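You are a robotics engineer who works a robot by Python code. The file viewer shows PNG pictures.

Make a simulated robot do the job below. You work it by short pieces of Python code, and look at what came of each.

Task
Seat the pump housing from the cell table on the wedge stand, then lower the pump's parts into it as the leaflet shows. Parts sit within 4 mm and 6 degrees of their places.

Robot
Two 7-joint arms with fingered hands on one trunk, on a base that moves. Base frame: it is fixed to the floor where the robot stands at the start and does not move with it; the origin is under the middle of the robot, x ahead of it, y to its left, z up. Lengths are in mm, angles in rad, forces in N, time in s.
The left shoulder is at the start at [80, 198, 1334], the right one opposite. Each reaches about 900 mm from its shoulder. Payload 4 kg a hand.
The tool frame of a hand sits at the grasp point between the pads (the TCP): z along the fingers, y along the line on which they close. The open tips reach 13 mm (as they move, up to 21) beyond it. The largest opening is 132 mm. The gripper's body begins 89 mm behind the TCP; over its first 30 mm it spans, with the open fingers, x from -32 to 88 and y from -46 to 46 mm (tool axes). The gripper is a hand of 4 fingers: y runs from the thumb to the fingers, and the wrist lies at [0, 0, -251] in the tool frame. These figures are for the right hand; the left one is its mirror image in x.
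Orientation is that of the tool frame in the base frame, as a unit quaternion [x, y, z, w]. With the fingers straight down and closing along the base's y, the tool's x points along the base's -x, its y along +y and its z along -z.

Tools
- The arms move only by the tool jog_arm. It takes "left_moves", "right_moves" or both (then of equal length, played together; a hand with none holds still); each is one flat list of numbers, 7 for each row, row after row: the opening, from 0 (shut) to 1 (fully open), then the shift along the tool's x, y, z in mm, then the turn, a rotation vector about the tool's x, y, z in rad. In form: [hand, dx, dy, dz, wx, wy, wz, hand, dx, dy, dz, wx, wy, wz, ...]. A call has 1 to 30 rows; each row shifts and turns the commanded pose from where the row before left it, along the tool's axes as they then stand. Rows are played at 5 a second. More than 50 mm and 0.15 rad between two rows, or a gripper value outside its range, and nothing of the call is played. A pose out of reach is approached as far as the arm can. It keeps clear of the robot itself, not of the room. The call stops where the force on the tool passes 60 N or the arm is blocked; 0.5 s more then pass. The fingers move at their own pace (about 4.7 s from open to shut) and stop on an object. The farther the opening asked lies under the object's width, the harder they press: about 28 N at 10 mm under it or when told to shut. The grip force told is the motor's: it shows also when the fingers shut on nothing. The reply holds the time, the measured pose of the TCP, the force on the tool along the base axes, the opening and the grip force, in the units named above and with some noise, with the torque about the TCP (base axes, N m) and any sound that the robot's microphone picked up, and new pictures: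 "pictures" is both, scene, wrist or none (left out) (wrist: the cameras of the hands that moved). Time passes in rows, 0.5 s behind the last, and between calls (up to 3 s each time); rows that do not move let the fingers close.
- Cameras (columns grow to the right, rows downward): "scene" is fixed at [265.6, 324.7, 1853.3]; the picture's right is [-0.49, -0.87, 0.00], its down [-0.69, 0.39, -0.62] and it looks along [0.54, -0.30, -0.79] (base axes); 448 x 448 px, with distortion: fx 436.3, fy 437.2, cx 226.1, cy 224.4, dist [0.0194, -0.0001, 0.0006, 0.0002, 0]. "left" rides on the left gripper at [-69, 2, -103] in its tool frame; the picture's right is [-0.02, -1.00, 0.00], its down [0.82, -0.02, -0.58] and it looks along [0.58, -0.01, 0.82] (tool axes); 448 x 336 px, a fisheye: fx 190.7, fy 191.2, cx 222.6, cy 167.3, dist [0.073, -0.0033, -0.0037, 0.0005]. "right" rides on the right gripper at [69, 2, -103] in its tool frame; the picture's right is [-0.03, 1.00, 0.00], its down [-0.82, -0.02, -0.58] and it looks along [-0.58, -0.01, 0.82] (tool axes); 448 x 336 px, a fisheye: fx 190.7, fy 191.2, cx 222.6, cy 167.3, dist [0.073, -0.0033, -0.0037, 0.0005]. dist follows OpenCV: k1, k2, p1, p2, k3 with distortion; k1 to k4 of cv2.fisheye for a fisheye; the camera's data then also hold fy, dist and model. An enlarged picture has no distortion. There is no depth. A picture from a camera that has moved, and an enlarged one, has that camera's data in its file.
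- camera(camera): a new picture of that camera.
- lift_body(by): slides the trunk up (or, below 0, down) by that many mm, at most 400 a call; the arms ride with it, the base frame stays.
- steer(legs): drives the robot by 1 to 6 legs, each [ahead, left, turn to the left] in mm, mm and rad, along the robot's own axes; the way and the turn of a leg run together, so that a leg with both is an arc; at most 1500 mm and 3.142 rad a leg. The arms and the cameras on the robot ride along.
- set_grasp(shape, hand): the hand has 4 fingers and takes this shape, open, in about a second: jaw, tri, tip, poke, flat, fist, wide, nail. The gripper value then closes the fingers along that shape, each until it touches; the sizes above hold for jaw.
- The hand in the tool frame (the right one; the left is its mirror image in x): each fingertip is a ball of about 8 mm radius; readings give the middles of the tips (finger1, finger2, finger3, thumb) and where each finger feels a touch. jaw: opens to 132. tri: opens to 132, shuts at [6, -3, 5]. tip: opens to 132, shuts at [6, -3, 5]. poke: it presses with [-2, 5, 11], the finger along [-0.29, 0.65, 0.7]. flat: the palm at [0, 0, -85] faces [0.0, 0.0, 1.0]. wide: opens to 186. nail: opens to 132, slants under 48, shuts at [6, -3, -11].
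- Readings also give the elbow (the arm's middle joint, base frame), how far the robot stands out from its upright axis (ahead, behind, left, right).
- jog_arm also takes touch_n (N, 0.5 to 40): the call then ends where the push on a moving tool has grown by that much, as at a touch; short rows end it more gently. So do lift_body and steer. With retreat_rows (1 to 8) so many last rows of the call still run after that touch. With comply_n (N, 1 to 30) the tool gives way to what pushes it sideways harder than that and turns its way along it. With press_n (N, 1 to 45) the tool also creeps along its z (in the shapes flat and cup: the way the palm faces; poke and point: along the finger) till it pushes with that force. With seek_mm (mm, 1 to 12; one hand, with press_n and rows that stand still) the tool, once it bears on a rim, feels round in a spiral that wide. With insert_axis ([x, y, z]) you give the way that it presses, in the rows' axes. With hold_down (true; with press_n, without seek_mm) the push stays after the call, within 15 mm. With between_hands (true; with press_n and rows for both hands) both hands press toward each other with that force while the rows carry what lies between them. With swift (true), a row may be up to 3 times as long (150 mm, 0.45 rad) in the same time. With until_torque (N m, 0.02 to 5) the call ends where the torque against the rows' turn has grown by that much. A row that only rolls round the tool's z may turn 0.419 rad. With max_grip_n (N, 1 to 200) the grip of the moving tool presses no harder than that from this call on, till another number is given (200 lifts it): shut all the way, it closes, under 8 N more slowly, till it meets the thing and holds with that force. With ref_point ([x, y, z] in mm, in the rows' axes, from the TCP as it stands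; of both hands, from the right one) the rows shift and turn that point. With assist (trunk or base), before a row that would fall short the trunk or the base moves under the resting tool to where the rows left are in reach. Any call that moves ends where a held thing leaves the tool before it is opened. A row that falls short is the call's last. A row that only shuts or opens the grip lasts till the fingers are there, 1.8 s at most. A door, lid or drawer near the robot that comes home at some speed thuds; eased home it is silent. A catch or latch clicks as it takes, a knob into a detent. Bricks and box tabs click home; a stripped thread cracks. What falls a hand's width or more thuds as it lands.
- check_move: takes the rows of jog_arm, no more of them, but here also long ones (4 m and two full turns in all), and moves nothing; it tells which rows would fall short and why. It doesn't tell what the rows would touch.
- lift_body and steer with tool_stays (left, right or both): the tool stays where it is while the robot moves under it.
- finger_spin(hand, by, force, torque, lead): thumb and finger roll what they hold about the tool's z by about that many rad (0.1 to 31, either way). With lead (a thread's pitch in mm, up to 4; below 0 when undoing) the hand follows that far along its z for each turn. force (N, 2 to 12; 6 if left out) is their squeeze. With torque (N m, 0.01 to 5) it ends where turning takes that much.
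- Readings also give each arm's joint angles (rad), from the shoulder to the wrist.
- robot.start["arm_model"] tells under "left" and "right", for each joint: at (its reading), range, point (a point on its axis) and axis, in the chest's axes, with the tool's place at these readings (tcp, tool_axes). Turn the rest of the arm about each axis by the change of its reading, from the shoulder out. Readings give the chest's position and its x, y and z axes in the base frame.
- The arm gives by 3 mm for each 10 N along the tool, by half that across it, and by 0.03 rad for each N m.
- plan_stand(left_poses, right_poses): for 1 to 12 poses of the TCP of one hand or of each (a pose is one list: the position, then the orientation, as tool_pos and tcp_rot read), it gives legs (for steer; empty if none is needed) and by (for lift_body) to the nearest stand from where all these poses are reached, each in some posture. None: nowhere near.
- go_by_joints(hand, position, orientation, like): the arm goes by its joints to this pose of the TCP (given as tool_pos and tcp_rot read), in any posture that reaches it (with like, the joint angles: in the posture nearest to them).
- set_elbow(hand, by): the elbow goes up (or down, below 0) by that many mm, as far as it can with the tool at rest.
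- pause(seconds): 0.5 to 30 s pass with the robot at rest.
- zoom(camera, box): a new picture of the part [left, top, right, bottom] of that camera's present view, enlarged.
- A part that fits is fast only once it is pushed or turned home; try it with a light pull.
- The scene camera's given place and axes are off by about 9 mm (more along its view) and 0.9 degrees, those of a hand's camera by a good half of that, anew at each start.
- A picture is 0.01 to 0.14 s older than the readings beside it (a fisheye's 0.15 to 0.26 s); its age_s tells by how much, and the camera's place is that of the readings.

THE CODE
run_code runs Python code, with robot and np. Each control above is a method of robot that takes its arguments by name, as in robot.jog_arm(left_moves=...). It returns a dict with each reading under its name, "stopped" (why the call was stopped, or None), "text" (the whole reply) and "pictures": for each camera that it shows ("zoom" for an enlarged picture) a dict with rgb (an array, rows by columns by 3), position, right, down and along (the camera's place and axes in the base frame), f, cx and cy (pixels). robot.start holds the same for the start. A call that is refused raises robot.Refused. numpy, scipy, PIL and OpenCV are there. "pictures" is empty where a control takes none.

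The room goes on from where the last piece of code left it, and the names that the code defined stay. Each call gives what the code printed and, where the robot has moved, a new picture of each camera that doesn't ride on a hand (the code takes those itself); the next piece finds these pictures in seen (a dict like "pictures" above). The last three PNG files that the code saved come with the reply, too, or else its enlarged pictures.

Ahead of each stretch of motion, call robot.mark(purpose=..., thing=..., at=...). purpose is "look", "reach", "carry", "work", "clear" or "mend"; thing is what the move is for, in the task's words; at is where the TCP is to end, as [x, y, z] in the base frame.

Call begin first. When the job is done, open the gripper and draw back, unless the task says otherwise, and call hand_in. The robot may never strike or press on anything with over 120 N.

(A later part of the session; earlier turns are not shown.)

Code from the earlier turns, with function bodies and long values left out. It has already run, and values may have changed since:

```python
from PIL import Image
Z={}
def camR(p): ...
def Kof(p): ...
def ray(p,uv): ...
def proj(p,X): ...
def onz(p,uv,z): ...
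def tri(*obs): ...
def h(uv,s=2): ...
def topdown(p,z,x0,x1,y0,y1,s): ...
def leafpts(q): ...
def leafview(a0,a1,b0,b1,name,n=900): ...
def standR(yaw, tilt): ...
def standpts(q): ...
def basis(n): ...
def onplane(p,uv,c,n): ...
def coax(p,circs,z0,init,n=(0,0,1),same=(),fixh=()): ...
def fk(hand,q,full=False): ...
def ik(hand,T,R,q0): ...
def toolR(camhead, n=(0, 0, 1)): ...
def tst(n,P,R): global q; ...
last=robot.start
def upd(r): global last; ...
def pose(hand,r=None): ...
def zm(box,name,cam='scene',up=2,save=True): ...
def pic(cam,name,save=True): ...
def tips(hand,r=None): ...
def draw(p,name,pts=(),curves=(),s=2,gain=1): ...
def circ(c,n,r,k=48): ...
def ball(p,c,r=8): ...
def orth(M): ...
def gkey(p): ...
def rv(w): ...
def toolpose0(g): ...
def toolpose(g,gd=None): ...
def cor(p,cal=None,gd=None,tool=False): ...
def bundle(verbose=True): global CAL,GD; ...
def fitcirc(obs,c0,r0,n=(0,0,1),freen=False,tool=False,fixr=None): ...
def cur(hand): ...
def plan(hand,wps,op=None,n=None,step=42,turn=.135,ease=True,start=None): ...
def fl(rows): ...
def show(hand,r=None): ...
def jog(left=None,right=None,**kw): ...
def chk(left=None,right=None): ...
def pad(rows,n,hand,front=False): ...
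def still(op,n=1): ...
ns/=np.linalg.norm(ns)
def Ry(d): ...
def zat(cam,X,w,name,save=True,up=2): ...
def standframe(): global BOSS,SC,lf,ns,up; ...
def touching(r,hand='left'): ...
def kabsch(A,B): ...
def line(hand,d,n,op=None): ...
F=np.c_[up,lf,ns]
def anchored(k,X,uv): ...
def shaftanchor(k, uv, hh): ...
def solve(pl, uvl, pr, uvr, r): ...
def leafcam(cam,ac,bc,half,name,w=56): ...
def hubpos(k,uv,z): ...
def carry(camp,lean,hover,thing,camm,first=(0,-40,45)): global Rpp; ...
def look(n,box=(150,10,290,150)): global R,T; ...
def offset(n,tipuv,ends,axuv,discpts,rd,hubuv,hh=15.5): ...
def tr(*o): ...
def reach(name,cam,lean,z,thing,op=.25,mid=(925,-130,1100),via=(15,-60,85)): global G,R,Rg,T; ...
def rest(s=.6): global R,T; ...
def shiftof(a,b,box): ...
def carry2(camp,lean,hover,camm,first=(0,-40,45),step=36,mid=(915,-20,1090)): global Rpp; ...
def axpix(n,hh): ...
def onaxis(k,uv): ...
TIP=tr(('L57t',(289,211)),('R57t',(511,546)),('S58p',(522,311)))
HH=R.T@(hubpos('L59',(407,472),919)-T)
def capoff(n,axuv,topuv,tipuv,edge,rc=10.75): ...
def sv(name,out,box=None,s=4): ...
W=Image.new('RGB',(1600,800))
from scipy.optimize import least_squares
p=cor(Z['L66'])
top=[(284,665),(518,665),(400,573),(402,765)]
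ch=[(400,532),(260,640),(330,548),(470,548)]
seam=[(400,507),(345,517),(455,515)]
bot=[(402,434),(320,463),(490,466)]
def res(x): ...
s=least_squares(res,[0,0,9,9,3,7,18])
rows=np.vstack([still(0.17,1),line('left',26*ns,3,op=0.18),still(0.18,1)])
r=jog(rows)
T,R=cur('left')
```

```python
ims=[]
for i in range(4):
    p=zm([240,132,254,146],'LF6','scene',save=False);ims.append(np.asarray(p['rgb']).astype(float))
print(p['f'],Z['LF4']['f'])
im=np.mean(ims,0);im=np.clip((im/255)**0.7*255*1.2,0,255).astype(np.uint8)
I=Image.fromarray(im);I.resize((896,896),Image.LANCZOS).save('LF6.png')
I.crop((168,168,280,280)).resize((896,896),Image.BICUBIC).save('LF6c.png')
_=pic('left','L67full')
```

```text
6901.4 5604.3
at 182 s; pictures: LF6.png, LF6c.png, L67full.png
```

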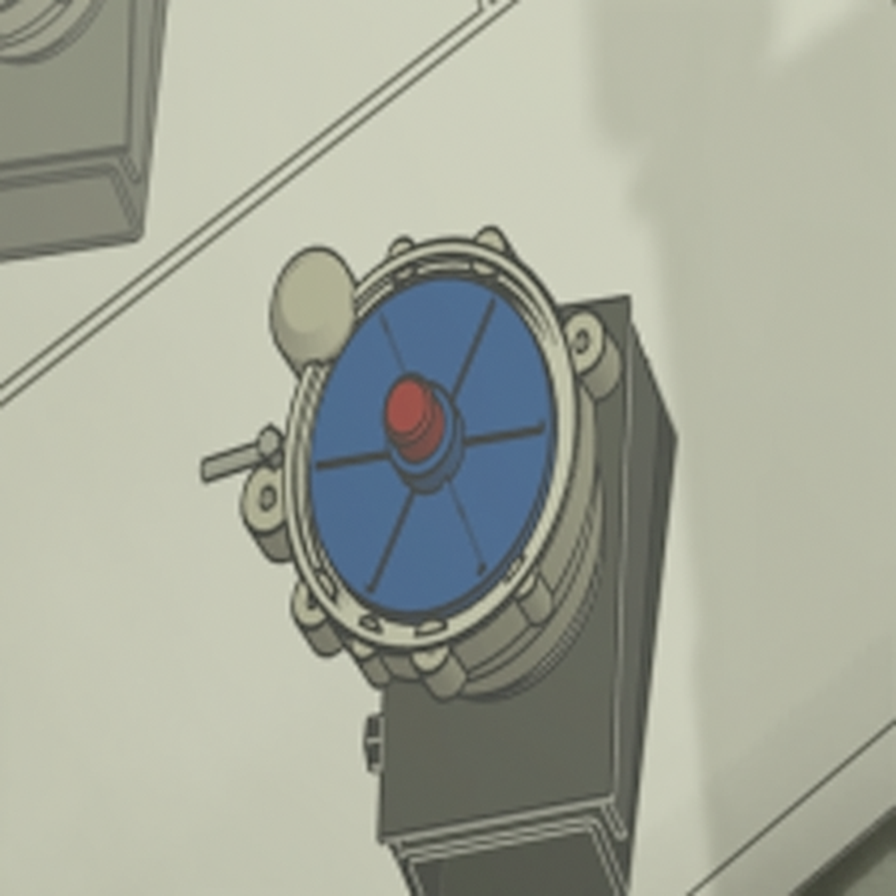

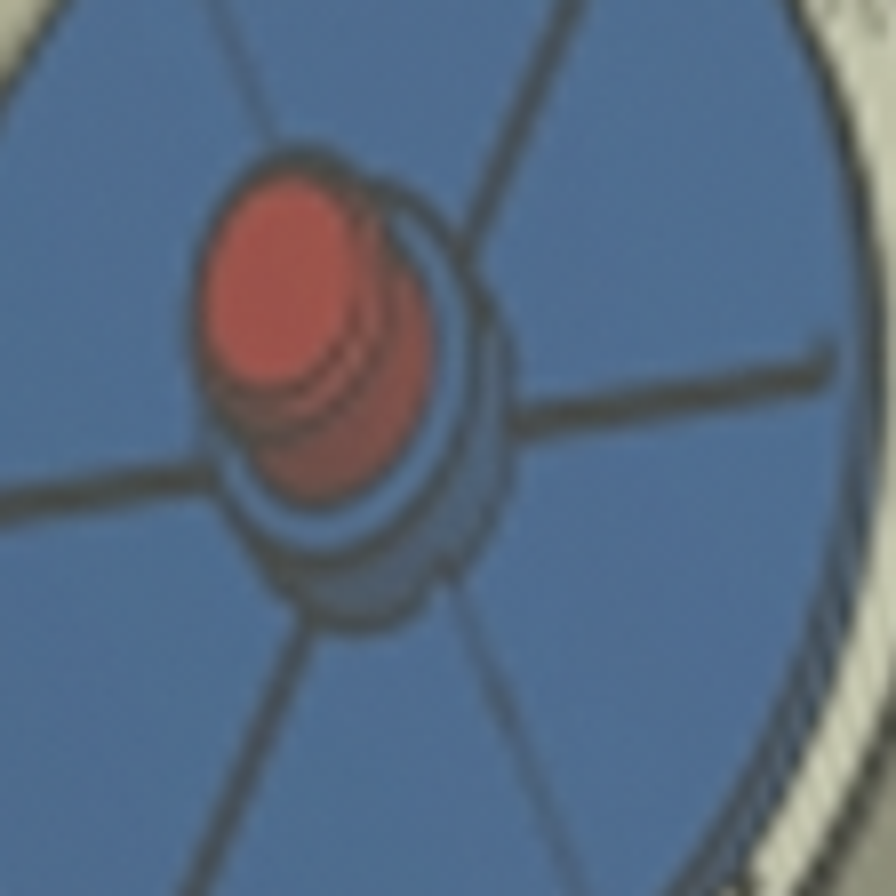

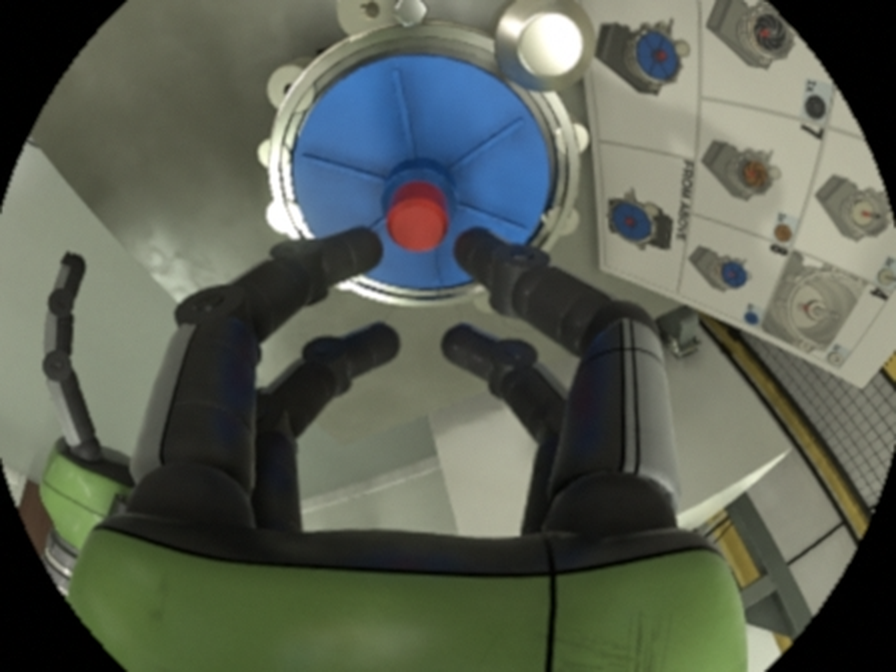

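```python
hb=[(516,400),(505,490),(470,555),(410,620),(360,632),(315,618)]
ht=[(380,185),(430,210),(465,265),(480,340),(468,430),(430,505),(380,552),(325,568),(275,555),(230,510)]
cb=[(420,260),(438,330),(430,405),(400,465),(360,502),(315,512),(270,495)]
cs=[(390,300),(370,380),(330,420),(280,440),(240,425)]
ct=[(295,165),(345,195),(365,270),(345,345),(305,382),(265,392),(220,370),(195,310),(210,230),(250,180)]
def res(x):
    c=x[:2];v=x[2:4];A=np.array([[x[4],x[5]],[x[5],x[6]]]);Ai=np.linalg.inv(A);o=[]
    for pts,z,r_ in((hb,-12,15),(ht,0,15),(cb,x[7],11),(cs,x[8],11),(ct,x[9],x[10])):
        for q in pts:o.append(np.linalg.norm(Ai@(np.array(q)-c-z*v))-r_)
    return o
s=least_squares(res,[340,370,-3,-5,9,-1,13,2,12,18,9]);print(np.round(s.x,2),np.std(s.fun))
a=zm([315,14,343,42],'LF7','left')
```

```text
[339.92 375.09  -3.09  -5.02   9.31  -0.75  12.91   1.25  15.56  19.13   8.95] 0.1946830493345835
at 182 s; pictures: LF7.png
```

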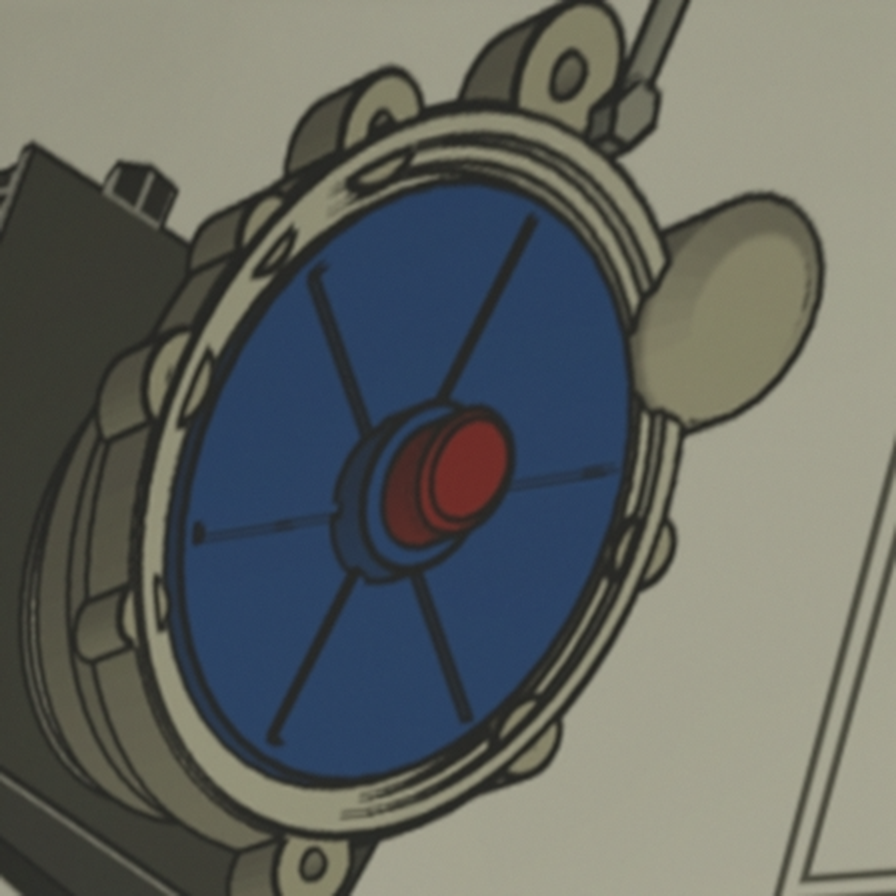

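```python
def avg(box,cam,crop,name,n=4):
    im=np.mean([np.asarray(zm(box,name,cam,save=False)['rgb']).astype(float) for i in range(n)],0)
    im=np.clip((im/255)**0.7*255*1.25,0,255).astype(np.uint8)
    Image.fromarray(im).crop(crop).resize((896,896),Image.BICUBIC).save(name+'.png')
avg([315,14,343,42],'left',(156,190,268,302),'LF8')
avg([210,154,238,182],'scene',(140,140,300,300),'LF9')
```

```text
at 182 s; pictures: LF8.png, LF9.png
```

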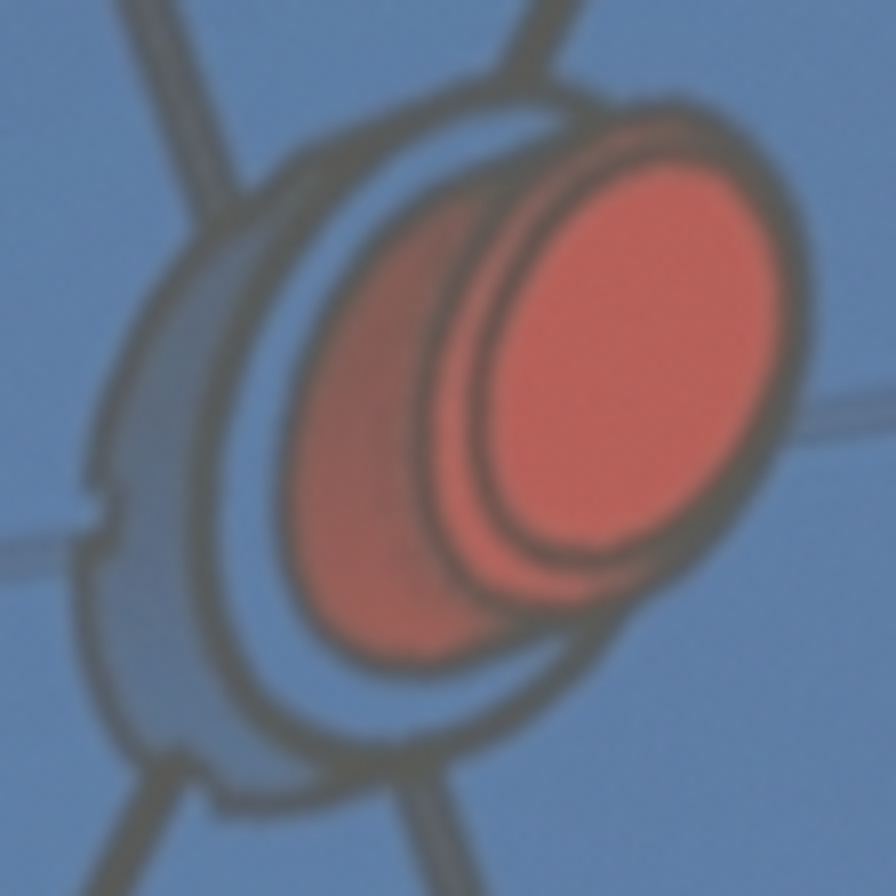

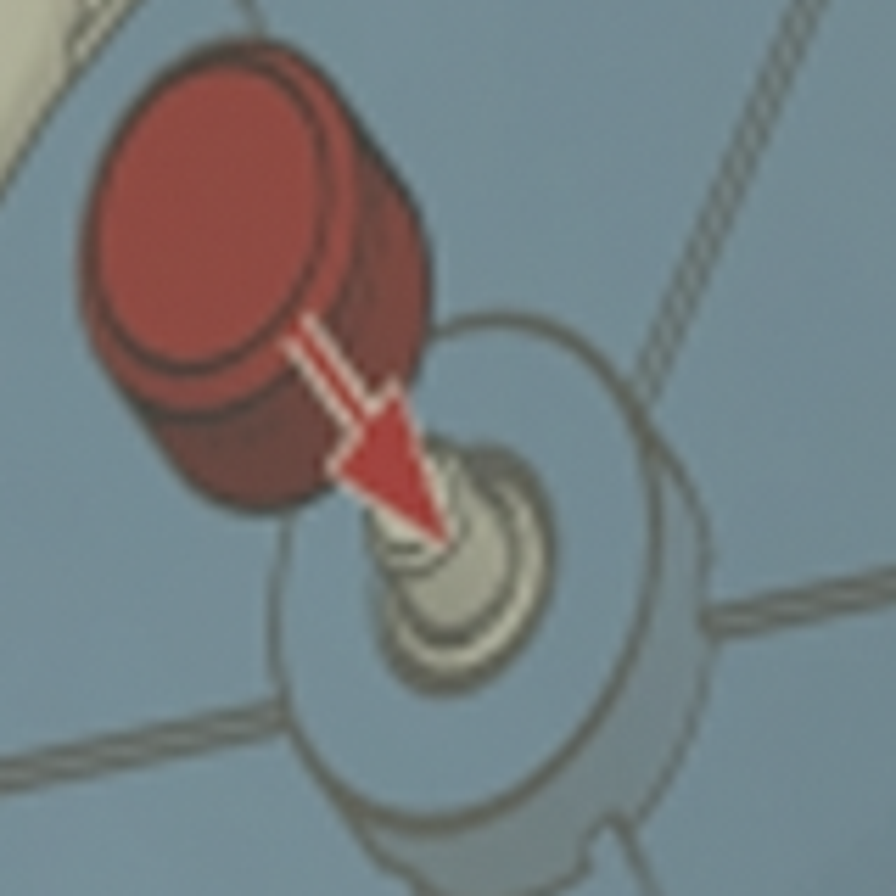

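```python
T,R=cur('left')
robot.mark(purpose='work',thing='red cap',at=[float(v) for v in T-6*ns])
rows=np.vstack([still(0.0,1),line('left',-9*ns,3,op=0.0)])
r=jog(rows,touch_n=4,max_grip_n=25)
T,R=cur('left');print((T+R@HH-TIP)@F)
a=zm([215,232,240,257],'R68a','right')
r=jog(still(0.0,8),press_n=22,insert_axis=[float(v) for v in R.T@(-ns)])
T,R=cur('left');print((T+R@HH-TIP)@F)
print([l for l in r['text'].split('\n') if 'sound' in l or 'mean' in l or 'press' in l])
b=zm([165,50,265,150],'L68','left'); a=zm([215,232,240,257],'R68','right')
```

```text
left t 184.4 stop stopped in row 4 (left hand): the force on the tool changed by as much as was asked; the commanded pose now lies on the row's line, as far along as the tool got [ 937.3 -311.  1100.5] z [ 0.224 -0.166 -0.96 ] xh -92.4 F [0.5, 0.0, 0.8] M [0.02, 0.0, -0.02] w 0.0 g 25.5 
  tips [[-18.3, 6.2, 4.6], [18.4, 5.6, 4.6], [18.1, -4.4, 3.7], [-18.8, -2.5, 4.4]] q [-0.394, 0.553, 0.717, 0.782, 0.801, -2.21, -1.803] chest [306.9, -152.7, 1391.3]
  | left joints allow a turn about the tool's z of: [1.222, -4.887]
  | heard: snap
  | stopped in row 4 (left hand): the force on the tool changed by as much as was asked; the commanded pose now lies on the row's line, as far along as the tool got
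[ 1.426 -1.853 21.955]
left t 186.1 stop None [ 935.5 -309.8 1098.6] z [ 0.235 -0.163 -0.958] xh -92.3 F [-8.0, 0.2, 20.5] M [0.37, 0.09, 0.18] w 0.0 g 25.1 
  tips [[-17.7, 5.8, 4.2], [18.2, 4.9, 4.1], [18.1, -4.4, 3.7], [-17.6, -3.8, 3.6]] q [-0.396, 0.569, 0.691, 0.778, 0.775, -2.178, -1.822] chest [301.0, -150.9, 1391.7]
  | left_mean force: [-6.2, 0.6, 15.82]
  | right_mean force: [0.09, -0.37, -0.07]
  | left joints allow a turn about the tool's z of: [1.222, -5.061]
[ 0.399 -1.482 20.6  ]
['left_mean force: [-6.2, 0.6, 15.82]', 'right_mean force: [0.09, -0.37, -0.07]']
at 186 s; pictures: scene, R68a.png, L68.png, R68.png
```

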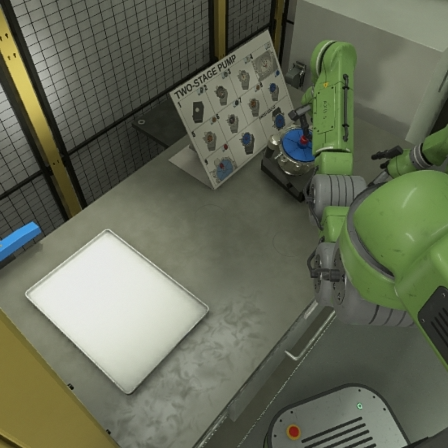

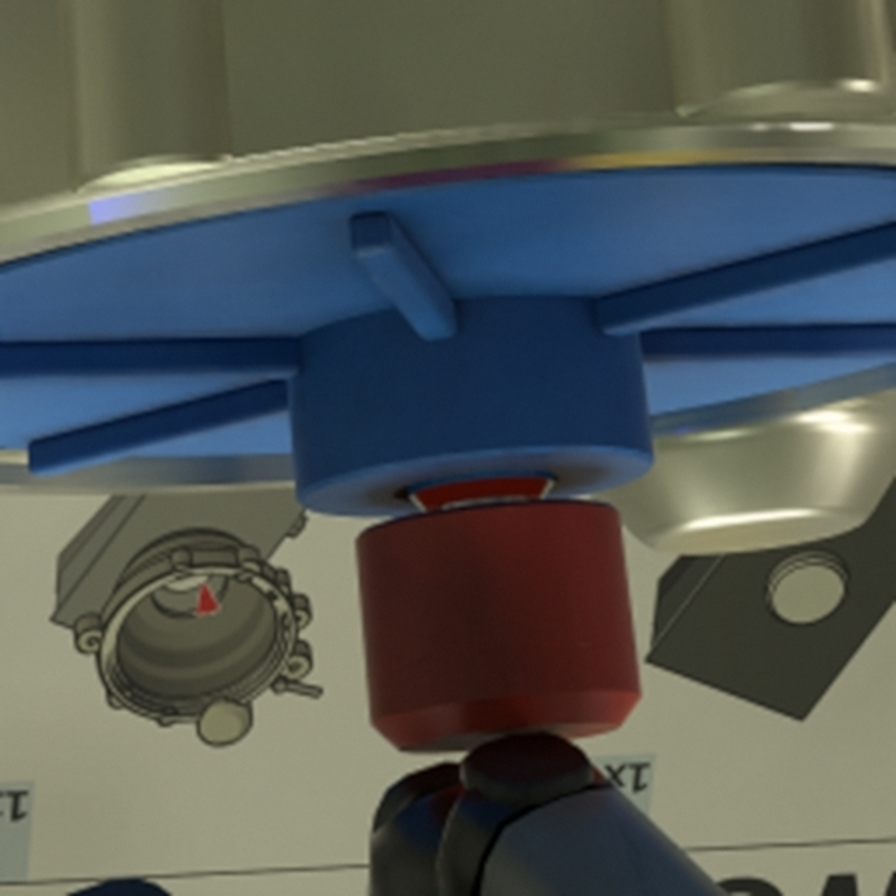

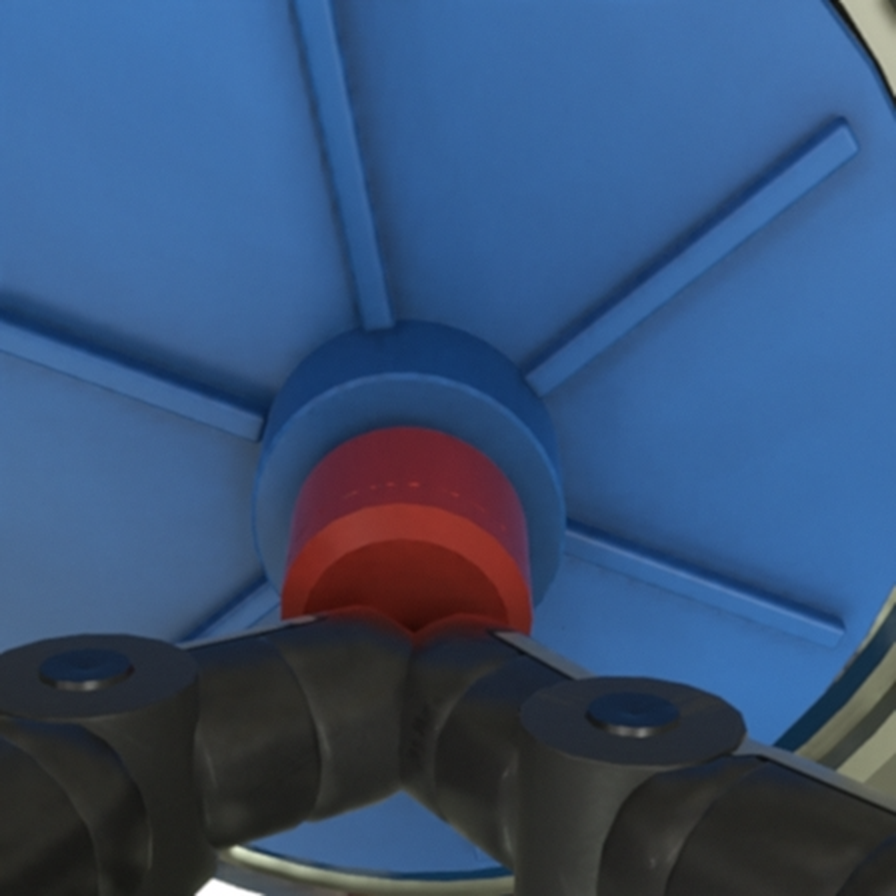

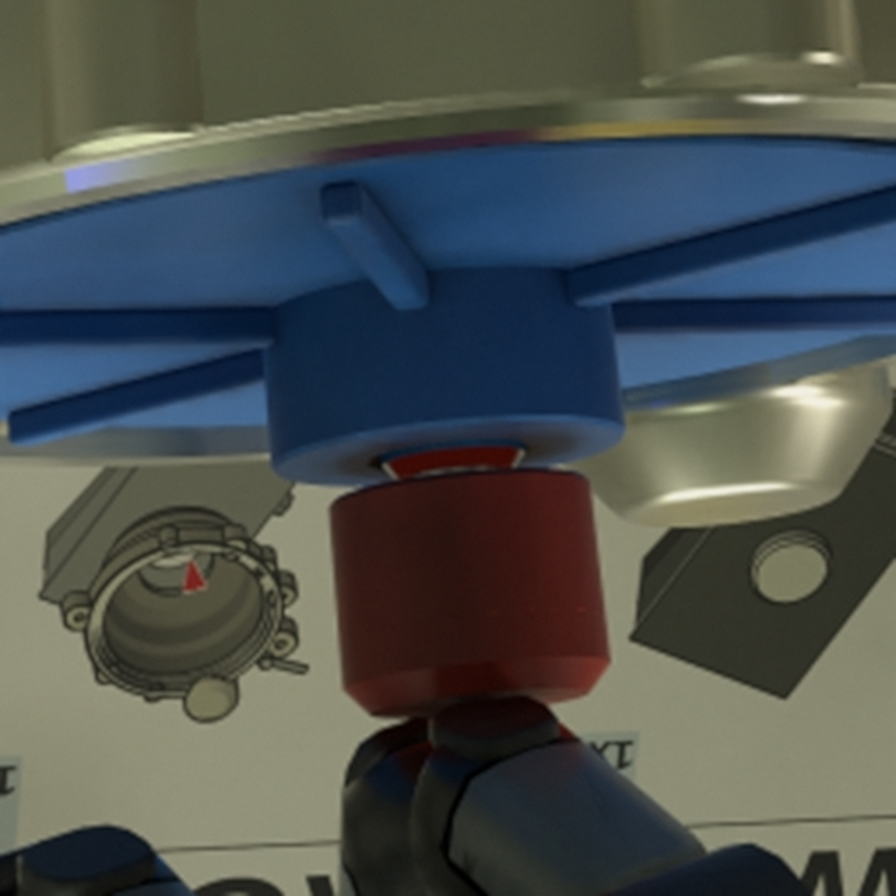

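```python
T,R=cur('left')
print(last.get('heard'))
robot.mark(purpose='work',thing='red cap',at=[float(v) for v in T-14*ns])
rows=np.vstack([line('left',12*ns,2,op=0.0),line('left',3*ns,1,op=0.19),still(0.19,1)])
r=jog(rows,max_grip_n=14)
T,R=cur('left');e=(T+R@HH-TIP)@F;print(e)
b=zm([165,50,265,150],'L69','left'); a=zm([215,232,240,257],'R69','right')
```

```text
snap
left t 187.5 stop None [ 934.3 -309.9 1099.9] z [ 0.224 -0.166 -0.96 ] xh -92.4 F [-0.1, -0.6, -0.3] M [0.01, 0.0, 0.0] w 24.6 g 0.0 
  tips [[-17.9, 21.3, 4.8], [17.9, 21.4, 4.6], [17.5, -19.6, 4.7], [-17.2, -21.5, 5.3]] q [-0.396, 0.553, 0.717, 0.78, 0.798, -2.204, -1.806] chest [307.0, -153.4, 1392.6]
  | left joints allow a turn about the tool's z of: [1.222, -4.887]
[-0.402 -2.057 21.873]
at 188 s; pictures: scene, L69.png, R69.png
```

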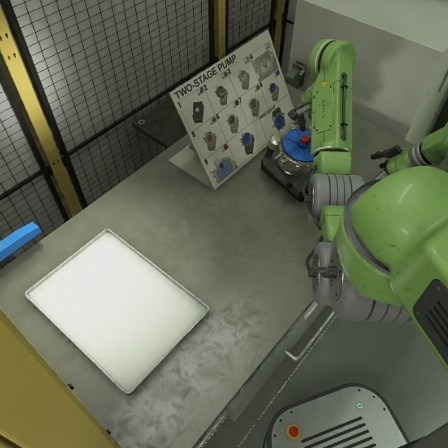

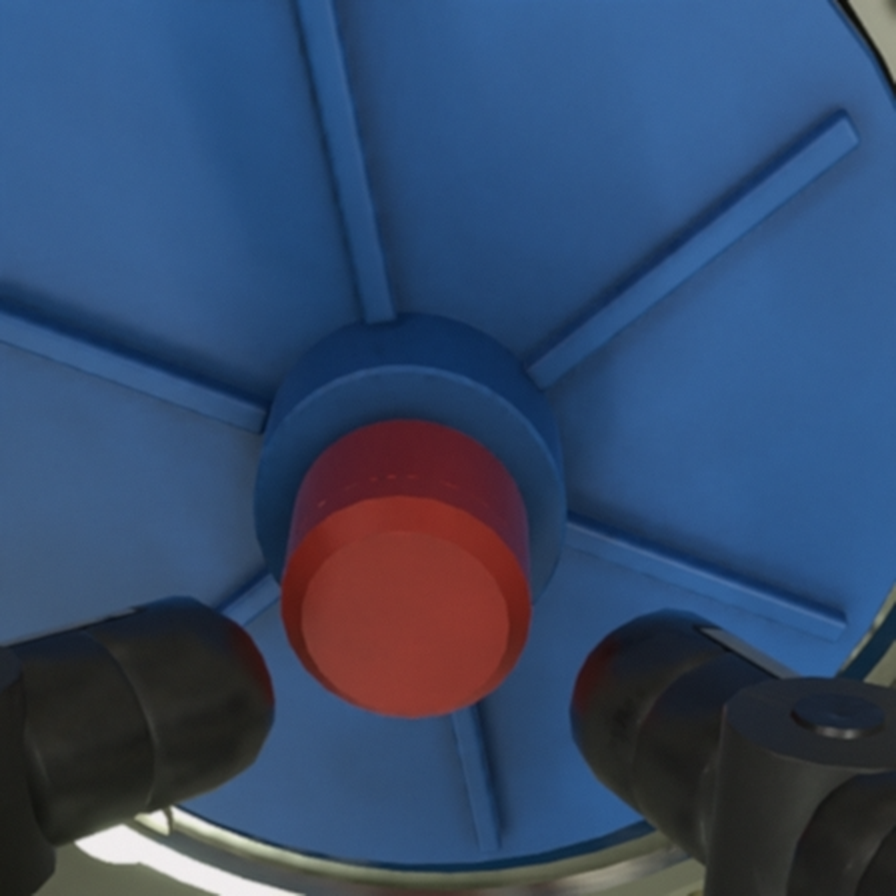

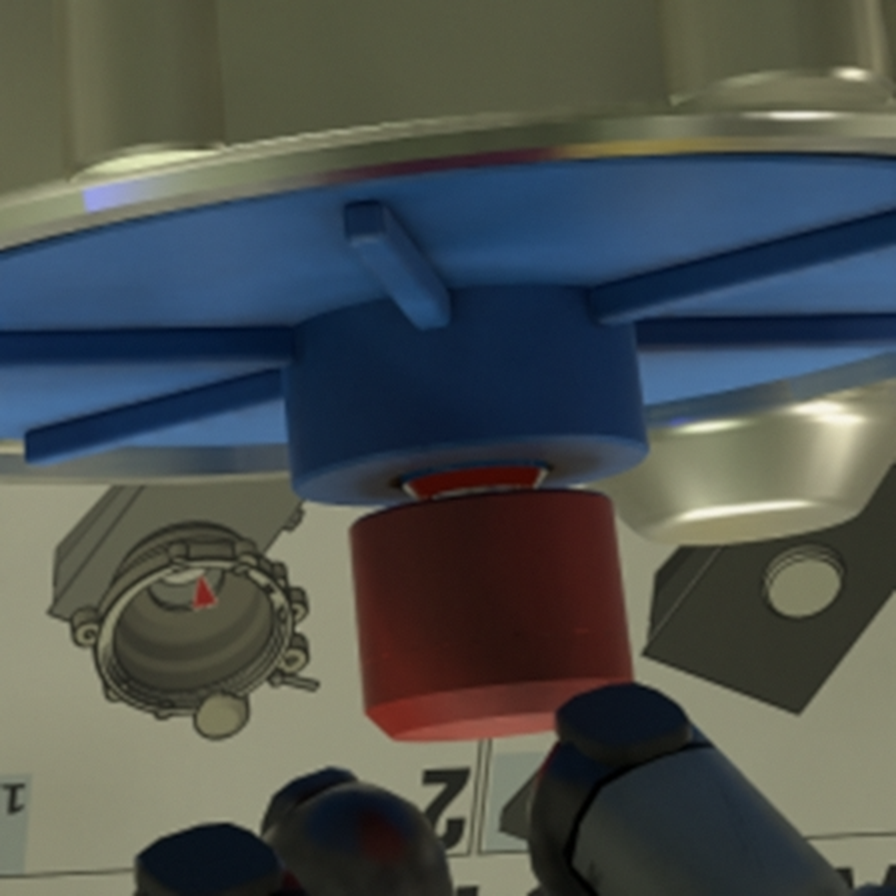

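```python
rows=np.vstack([line('left',F@np.array([-0.5,0.2,-15.5]),2,op=0.18),still(0.07,3)])
r=jog(rows,max_grip_n=14)
T,R=cur('left');print((T+R@HH-TIP)@F)
a=zm([215,232,240,257],'R70a','right')
r=jog(np.vstack([line('left',4.5*ns,5),still(0.07,2)]),touch_n=2.5)
print([l for l in r['text'].split('\n') if 'heard' in l or 'mean' in l])
T,R=cur('left');print((T+R@HH-TIP)@F)
b=zm([165,60,265,160],'L70','left'); a=zm([215,232,240,257],'R70','right')
```

```text
left t 190.6 stop None [ 938.5 -310.1 1085.7] z [ 0.225 -0.168 -0.96 ] xh -92.4 F [1.7, -0.6, -0.3] M [0.01, -0.03, -0.01] w 12.8 g 9.4 
  tips [[-18.3, 16.4, 6.3], [17.9, 5.3, 2.5], [18.0, -6.4, 1.9], [-18.2, -14.4, 4.7]] q [-0.393, 0.552, 0.682, 0.787, 0.768, -2.152, -1.84] chest [307.4, -153.5, 1392.6]
  | left_mean force: [0.38, -0.34, 0.06]
  | left_touch: [[-18.4, 12.3, 3.8], -, -, [-18.4, -9.7, 5.0]]
  | right_mean force: [0.05, 0.01, 0.08]
  | left joints allow a turn about the tool's z of: [1.222, -5.061]
[ 0.23  -2.869  6.861]
left t 191.9 stop stopped in row 4 (left hand): the force on the tool changed by as much as was asked; the commanded pose now lies on the row's line, as far along as the tool got [ 938.1 -310.1 1086.1] z [ 0.225 -0.168 -0.96 ] xh -92.4 F [0.1, 0.4, -0.3] M [-0.03, -0.01, -0.02] w 12.7 g 9.8 
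  tips [[-18.3, 16.4, 6.3], [18.6, 7.4, 1.9], [18.7, -4.5, 1.6], [-18.0, -15.5, 5.4]] q [-0.393, 0.548, 0.686, 0.787, 0.77, -2.154, -1.84] chest [307.5, -153.6, 1392.6]
  | left_touch: [[-19.3, 12.3, 5.0], -, -, [-18.0, -10.8, 4.8]]
  | left joints allow a turn about the tool's z of: [1.222, -5.061]
  | stopped in row 4 (left hand): the force on the tool changed by as much as was asked; the commanded pose now lies on the row's line, as far along as the tool got
[]
[-0.079 -2.784  7.305]
at 192 s; pictures: scene, R70a.png, L70.png, R70.png
```

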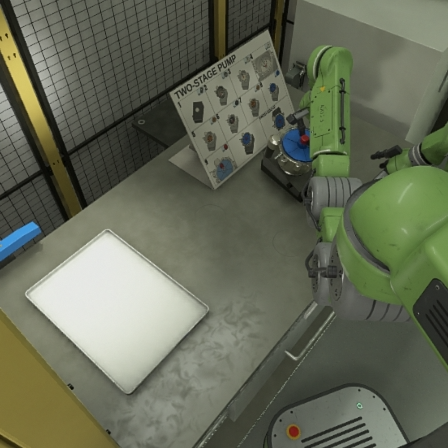

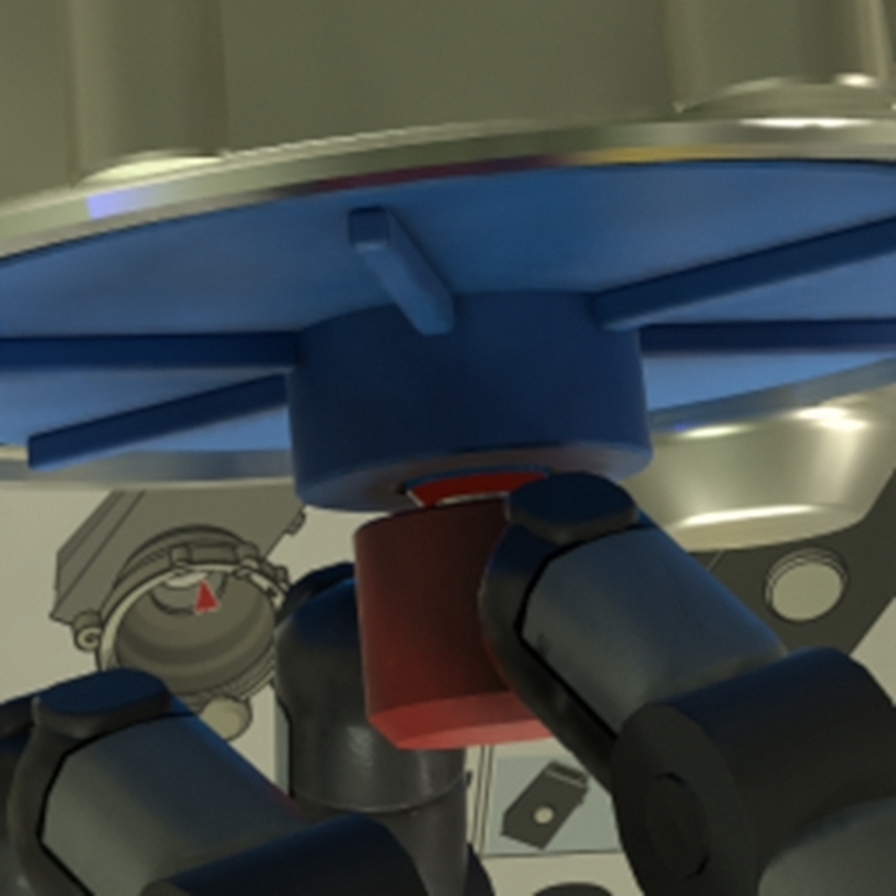

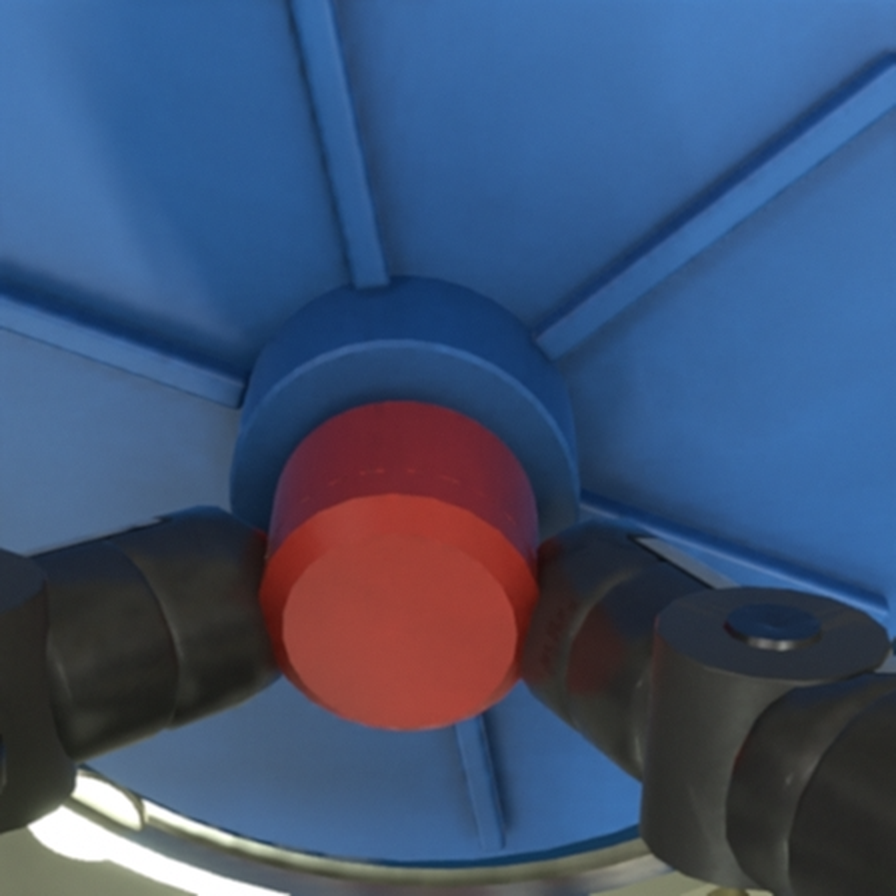

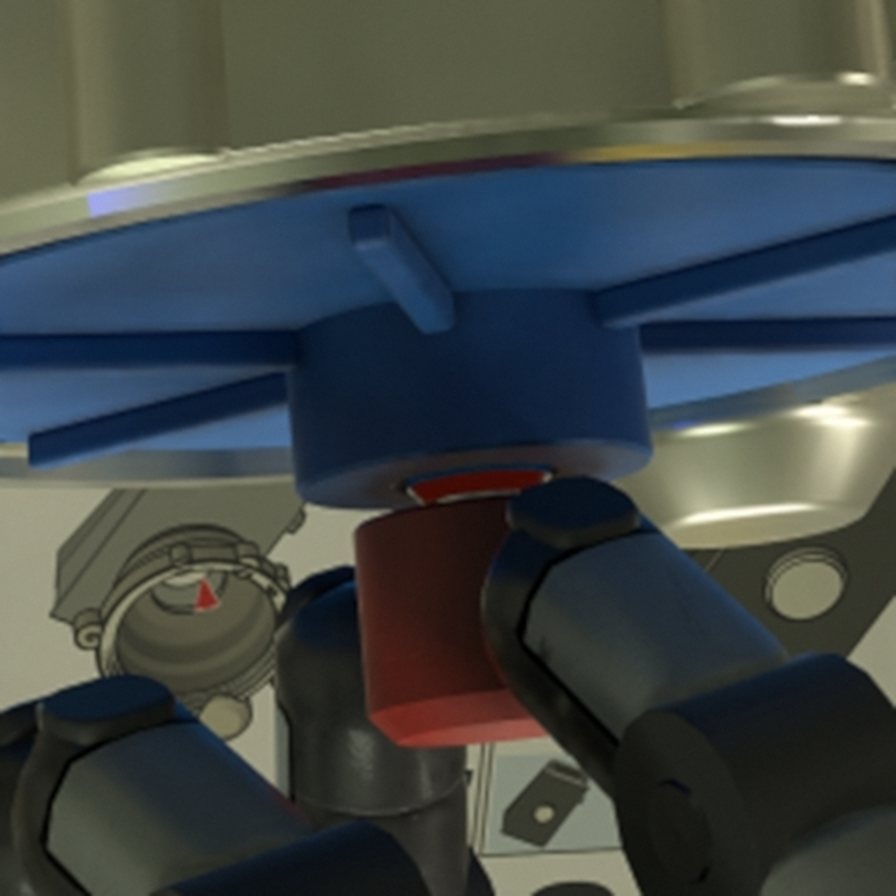

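```python
T,R=cur('left')
robot.mark(purpose='work',thing='blue cover',at=[float(v) for v in T+F@np.array([0,1.5,-18.5])])
rows=np.vstack([still(0.28,1),line('left',F@np.array([0,1.5,-14]),2,op=0.28),still(0.28,1)])
r=jog(rows,touch_n=5)
T,R=cur('left');print((T+R@HH-TIP)@F)
if r['stopped'] is None:
    r=jog(still(0.28,10),press_n=24,insert_axis=[float(v) for v in R.T@(-ns)])
    T,R=cur('left');print((T+R@HH-TIP)@F)
b=zm([135,40,295,200],'L71','left'); a=zm([195,220,255,280],'R71','right')
```

```text
left t 194.0 stop None [ 942.1 -309.4 1071.7] z [ 0.223 -0.169 -0.96 ] xh -92.4 F [-0.3, 0.1, -0.2] M [-0.01, -0.01, -0.01] w 37.4 g 0.1 
  tips [[-17.7, 27.4, 5.0], [18.0, 26.6, 5.3], [18.0, -26.4, 5.1], [-17.8, -26.0, 4.4]] q [-0.389, 0.55, 0.658, 0.787, 0.747, -2.115, -1.868] chest [307.2, -153.4, 1392.6]
  | left joints allow a turn about the tool's z of: [1.222, -5.061]
[ 0.26  -1.936 -6.505]
left t 196.5 stop None [ 942.1 -309.5 1070.1] z [ 0.229 -0.16  -0.96 ] xh -92.2 F [-8.6, 0.1, 22.3] M [0.47, 0.36, 0.19] w 35.4 g 0.0 
  tips [[-18.2, 27.1, 6.2], [18.0, 26.6, 5.3], [18.0, -26.4, 5.1], [-18.5, -25.9, 5.5]] q [-0.387, 0.578, 0.625, 0.766, 0.724, -2.086, -1.883] chest [301.2, -150.9, 1391.5]
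  | left_mean force: [-7.19, -0.02, 18.57]
  | left_touch: [[-22.7, 25.6, 14.3], -, -, [-23.0, -28.9, 15.1]]
  | right_mean force: [0.07, -0.2, -0.04]
  | left joints allow a turn about the tool's z of: [1.047, -5.061]
[-0.061 -2.218 -8.445]
at 197 s; pictures: scene, L71.png, R71.png
```

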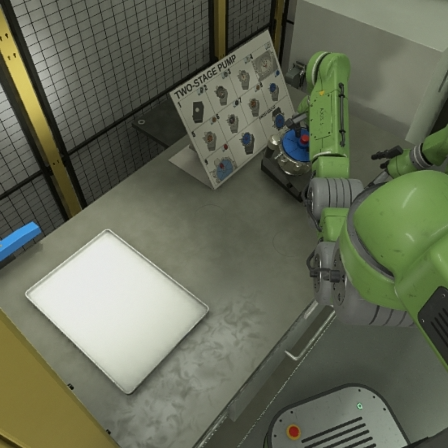

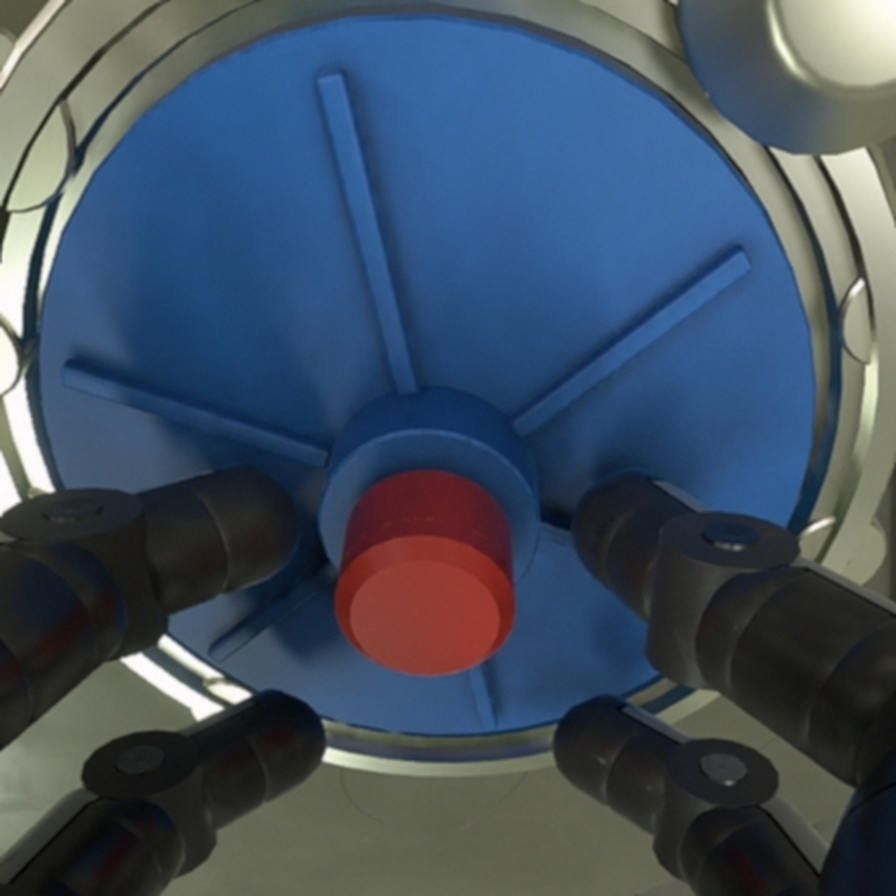

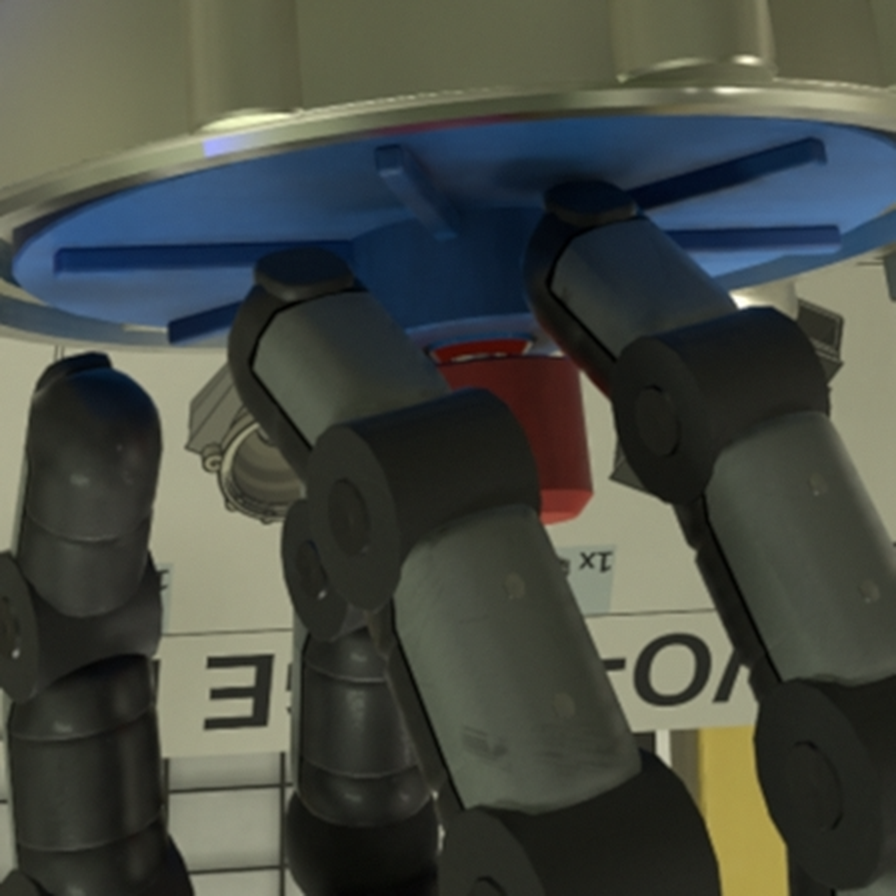

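```python
T,R=cur('left')
d1=65*ns; d2=np.array([-45,25,35.]); d3=np.array([-85,70,15.])
rows=np.vstack([line('left',d1,3,op=0.3),line('left',d2,2,op=0.4),line('left',d3,3,op=0.5)])
print(robot.check_move(left_moves=fl(rows))['text'][:400])
robot.mark(purpose='clear',thing='pump',at=[float(v) for v in T+d1+d2+d3-14*ns])
r=jog(rows)
a=zm([255,110,340,195],'S72','scene'); b=zm([195,220,255,280],'R72','right'); c=zm([130,110,320,300],'R72b','right')
```

```text
every row is in reach
left fingertips at the last pose, as now bent (base frame): [[777.0, -196.0, 1152.0], [776.0, -232.0, 1159.0], [827.0, -232.0, 1171.0], [829.0, -196.0, 1165.0]]
left t 198.7 stop None [ 799.4 -212.3 1170.8] z [ 0.23  -0.174 -0.958] xh -92.6 F [0.2, -0.7, 0.8] M [-0.01, 0.0, 0.03] w 65.0 g 0.1 
  tips [[-18.6, 40.8, 4.7], [18.2, 41.5, 4.2], [17.7, -40.9, 4.0], [-19.0, -40.0, 4.9]] q [-0.368, -0.241, 1.611, 0.948, 1.218, -2.744, -1.414] chest [304.9, -151.7, 1392.1]
  | left joints allow a turn about the tool's z of: [1.571, -4.363]
at 199 s; pictures: scene, S72.png, R72.png, R72b.png
```

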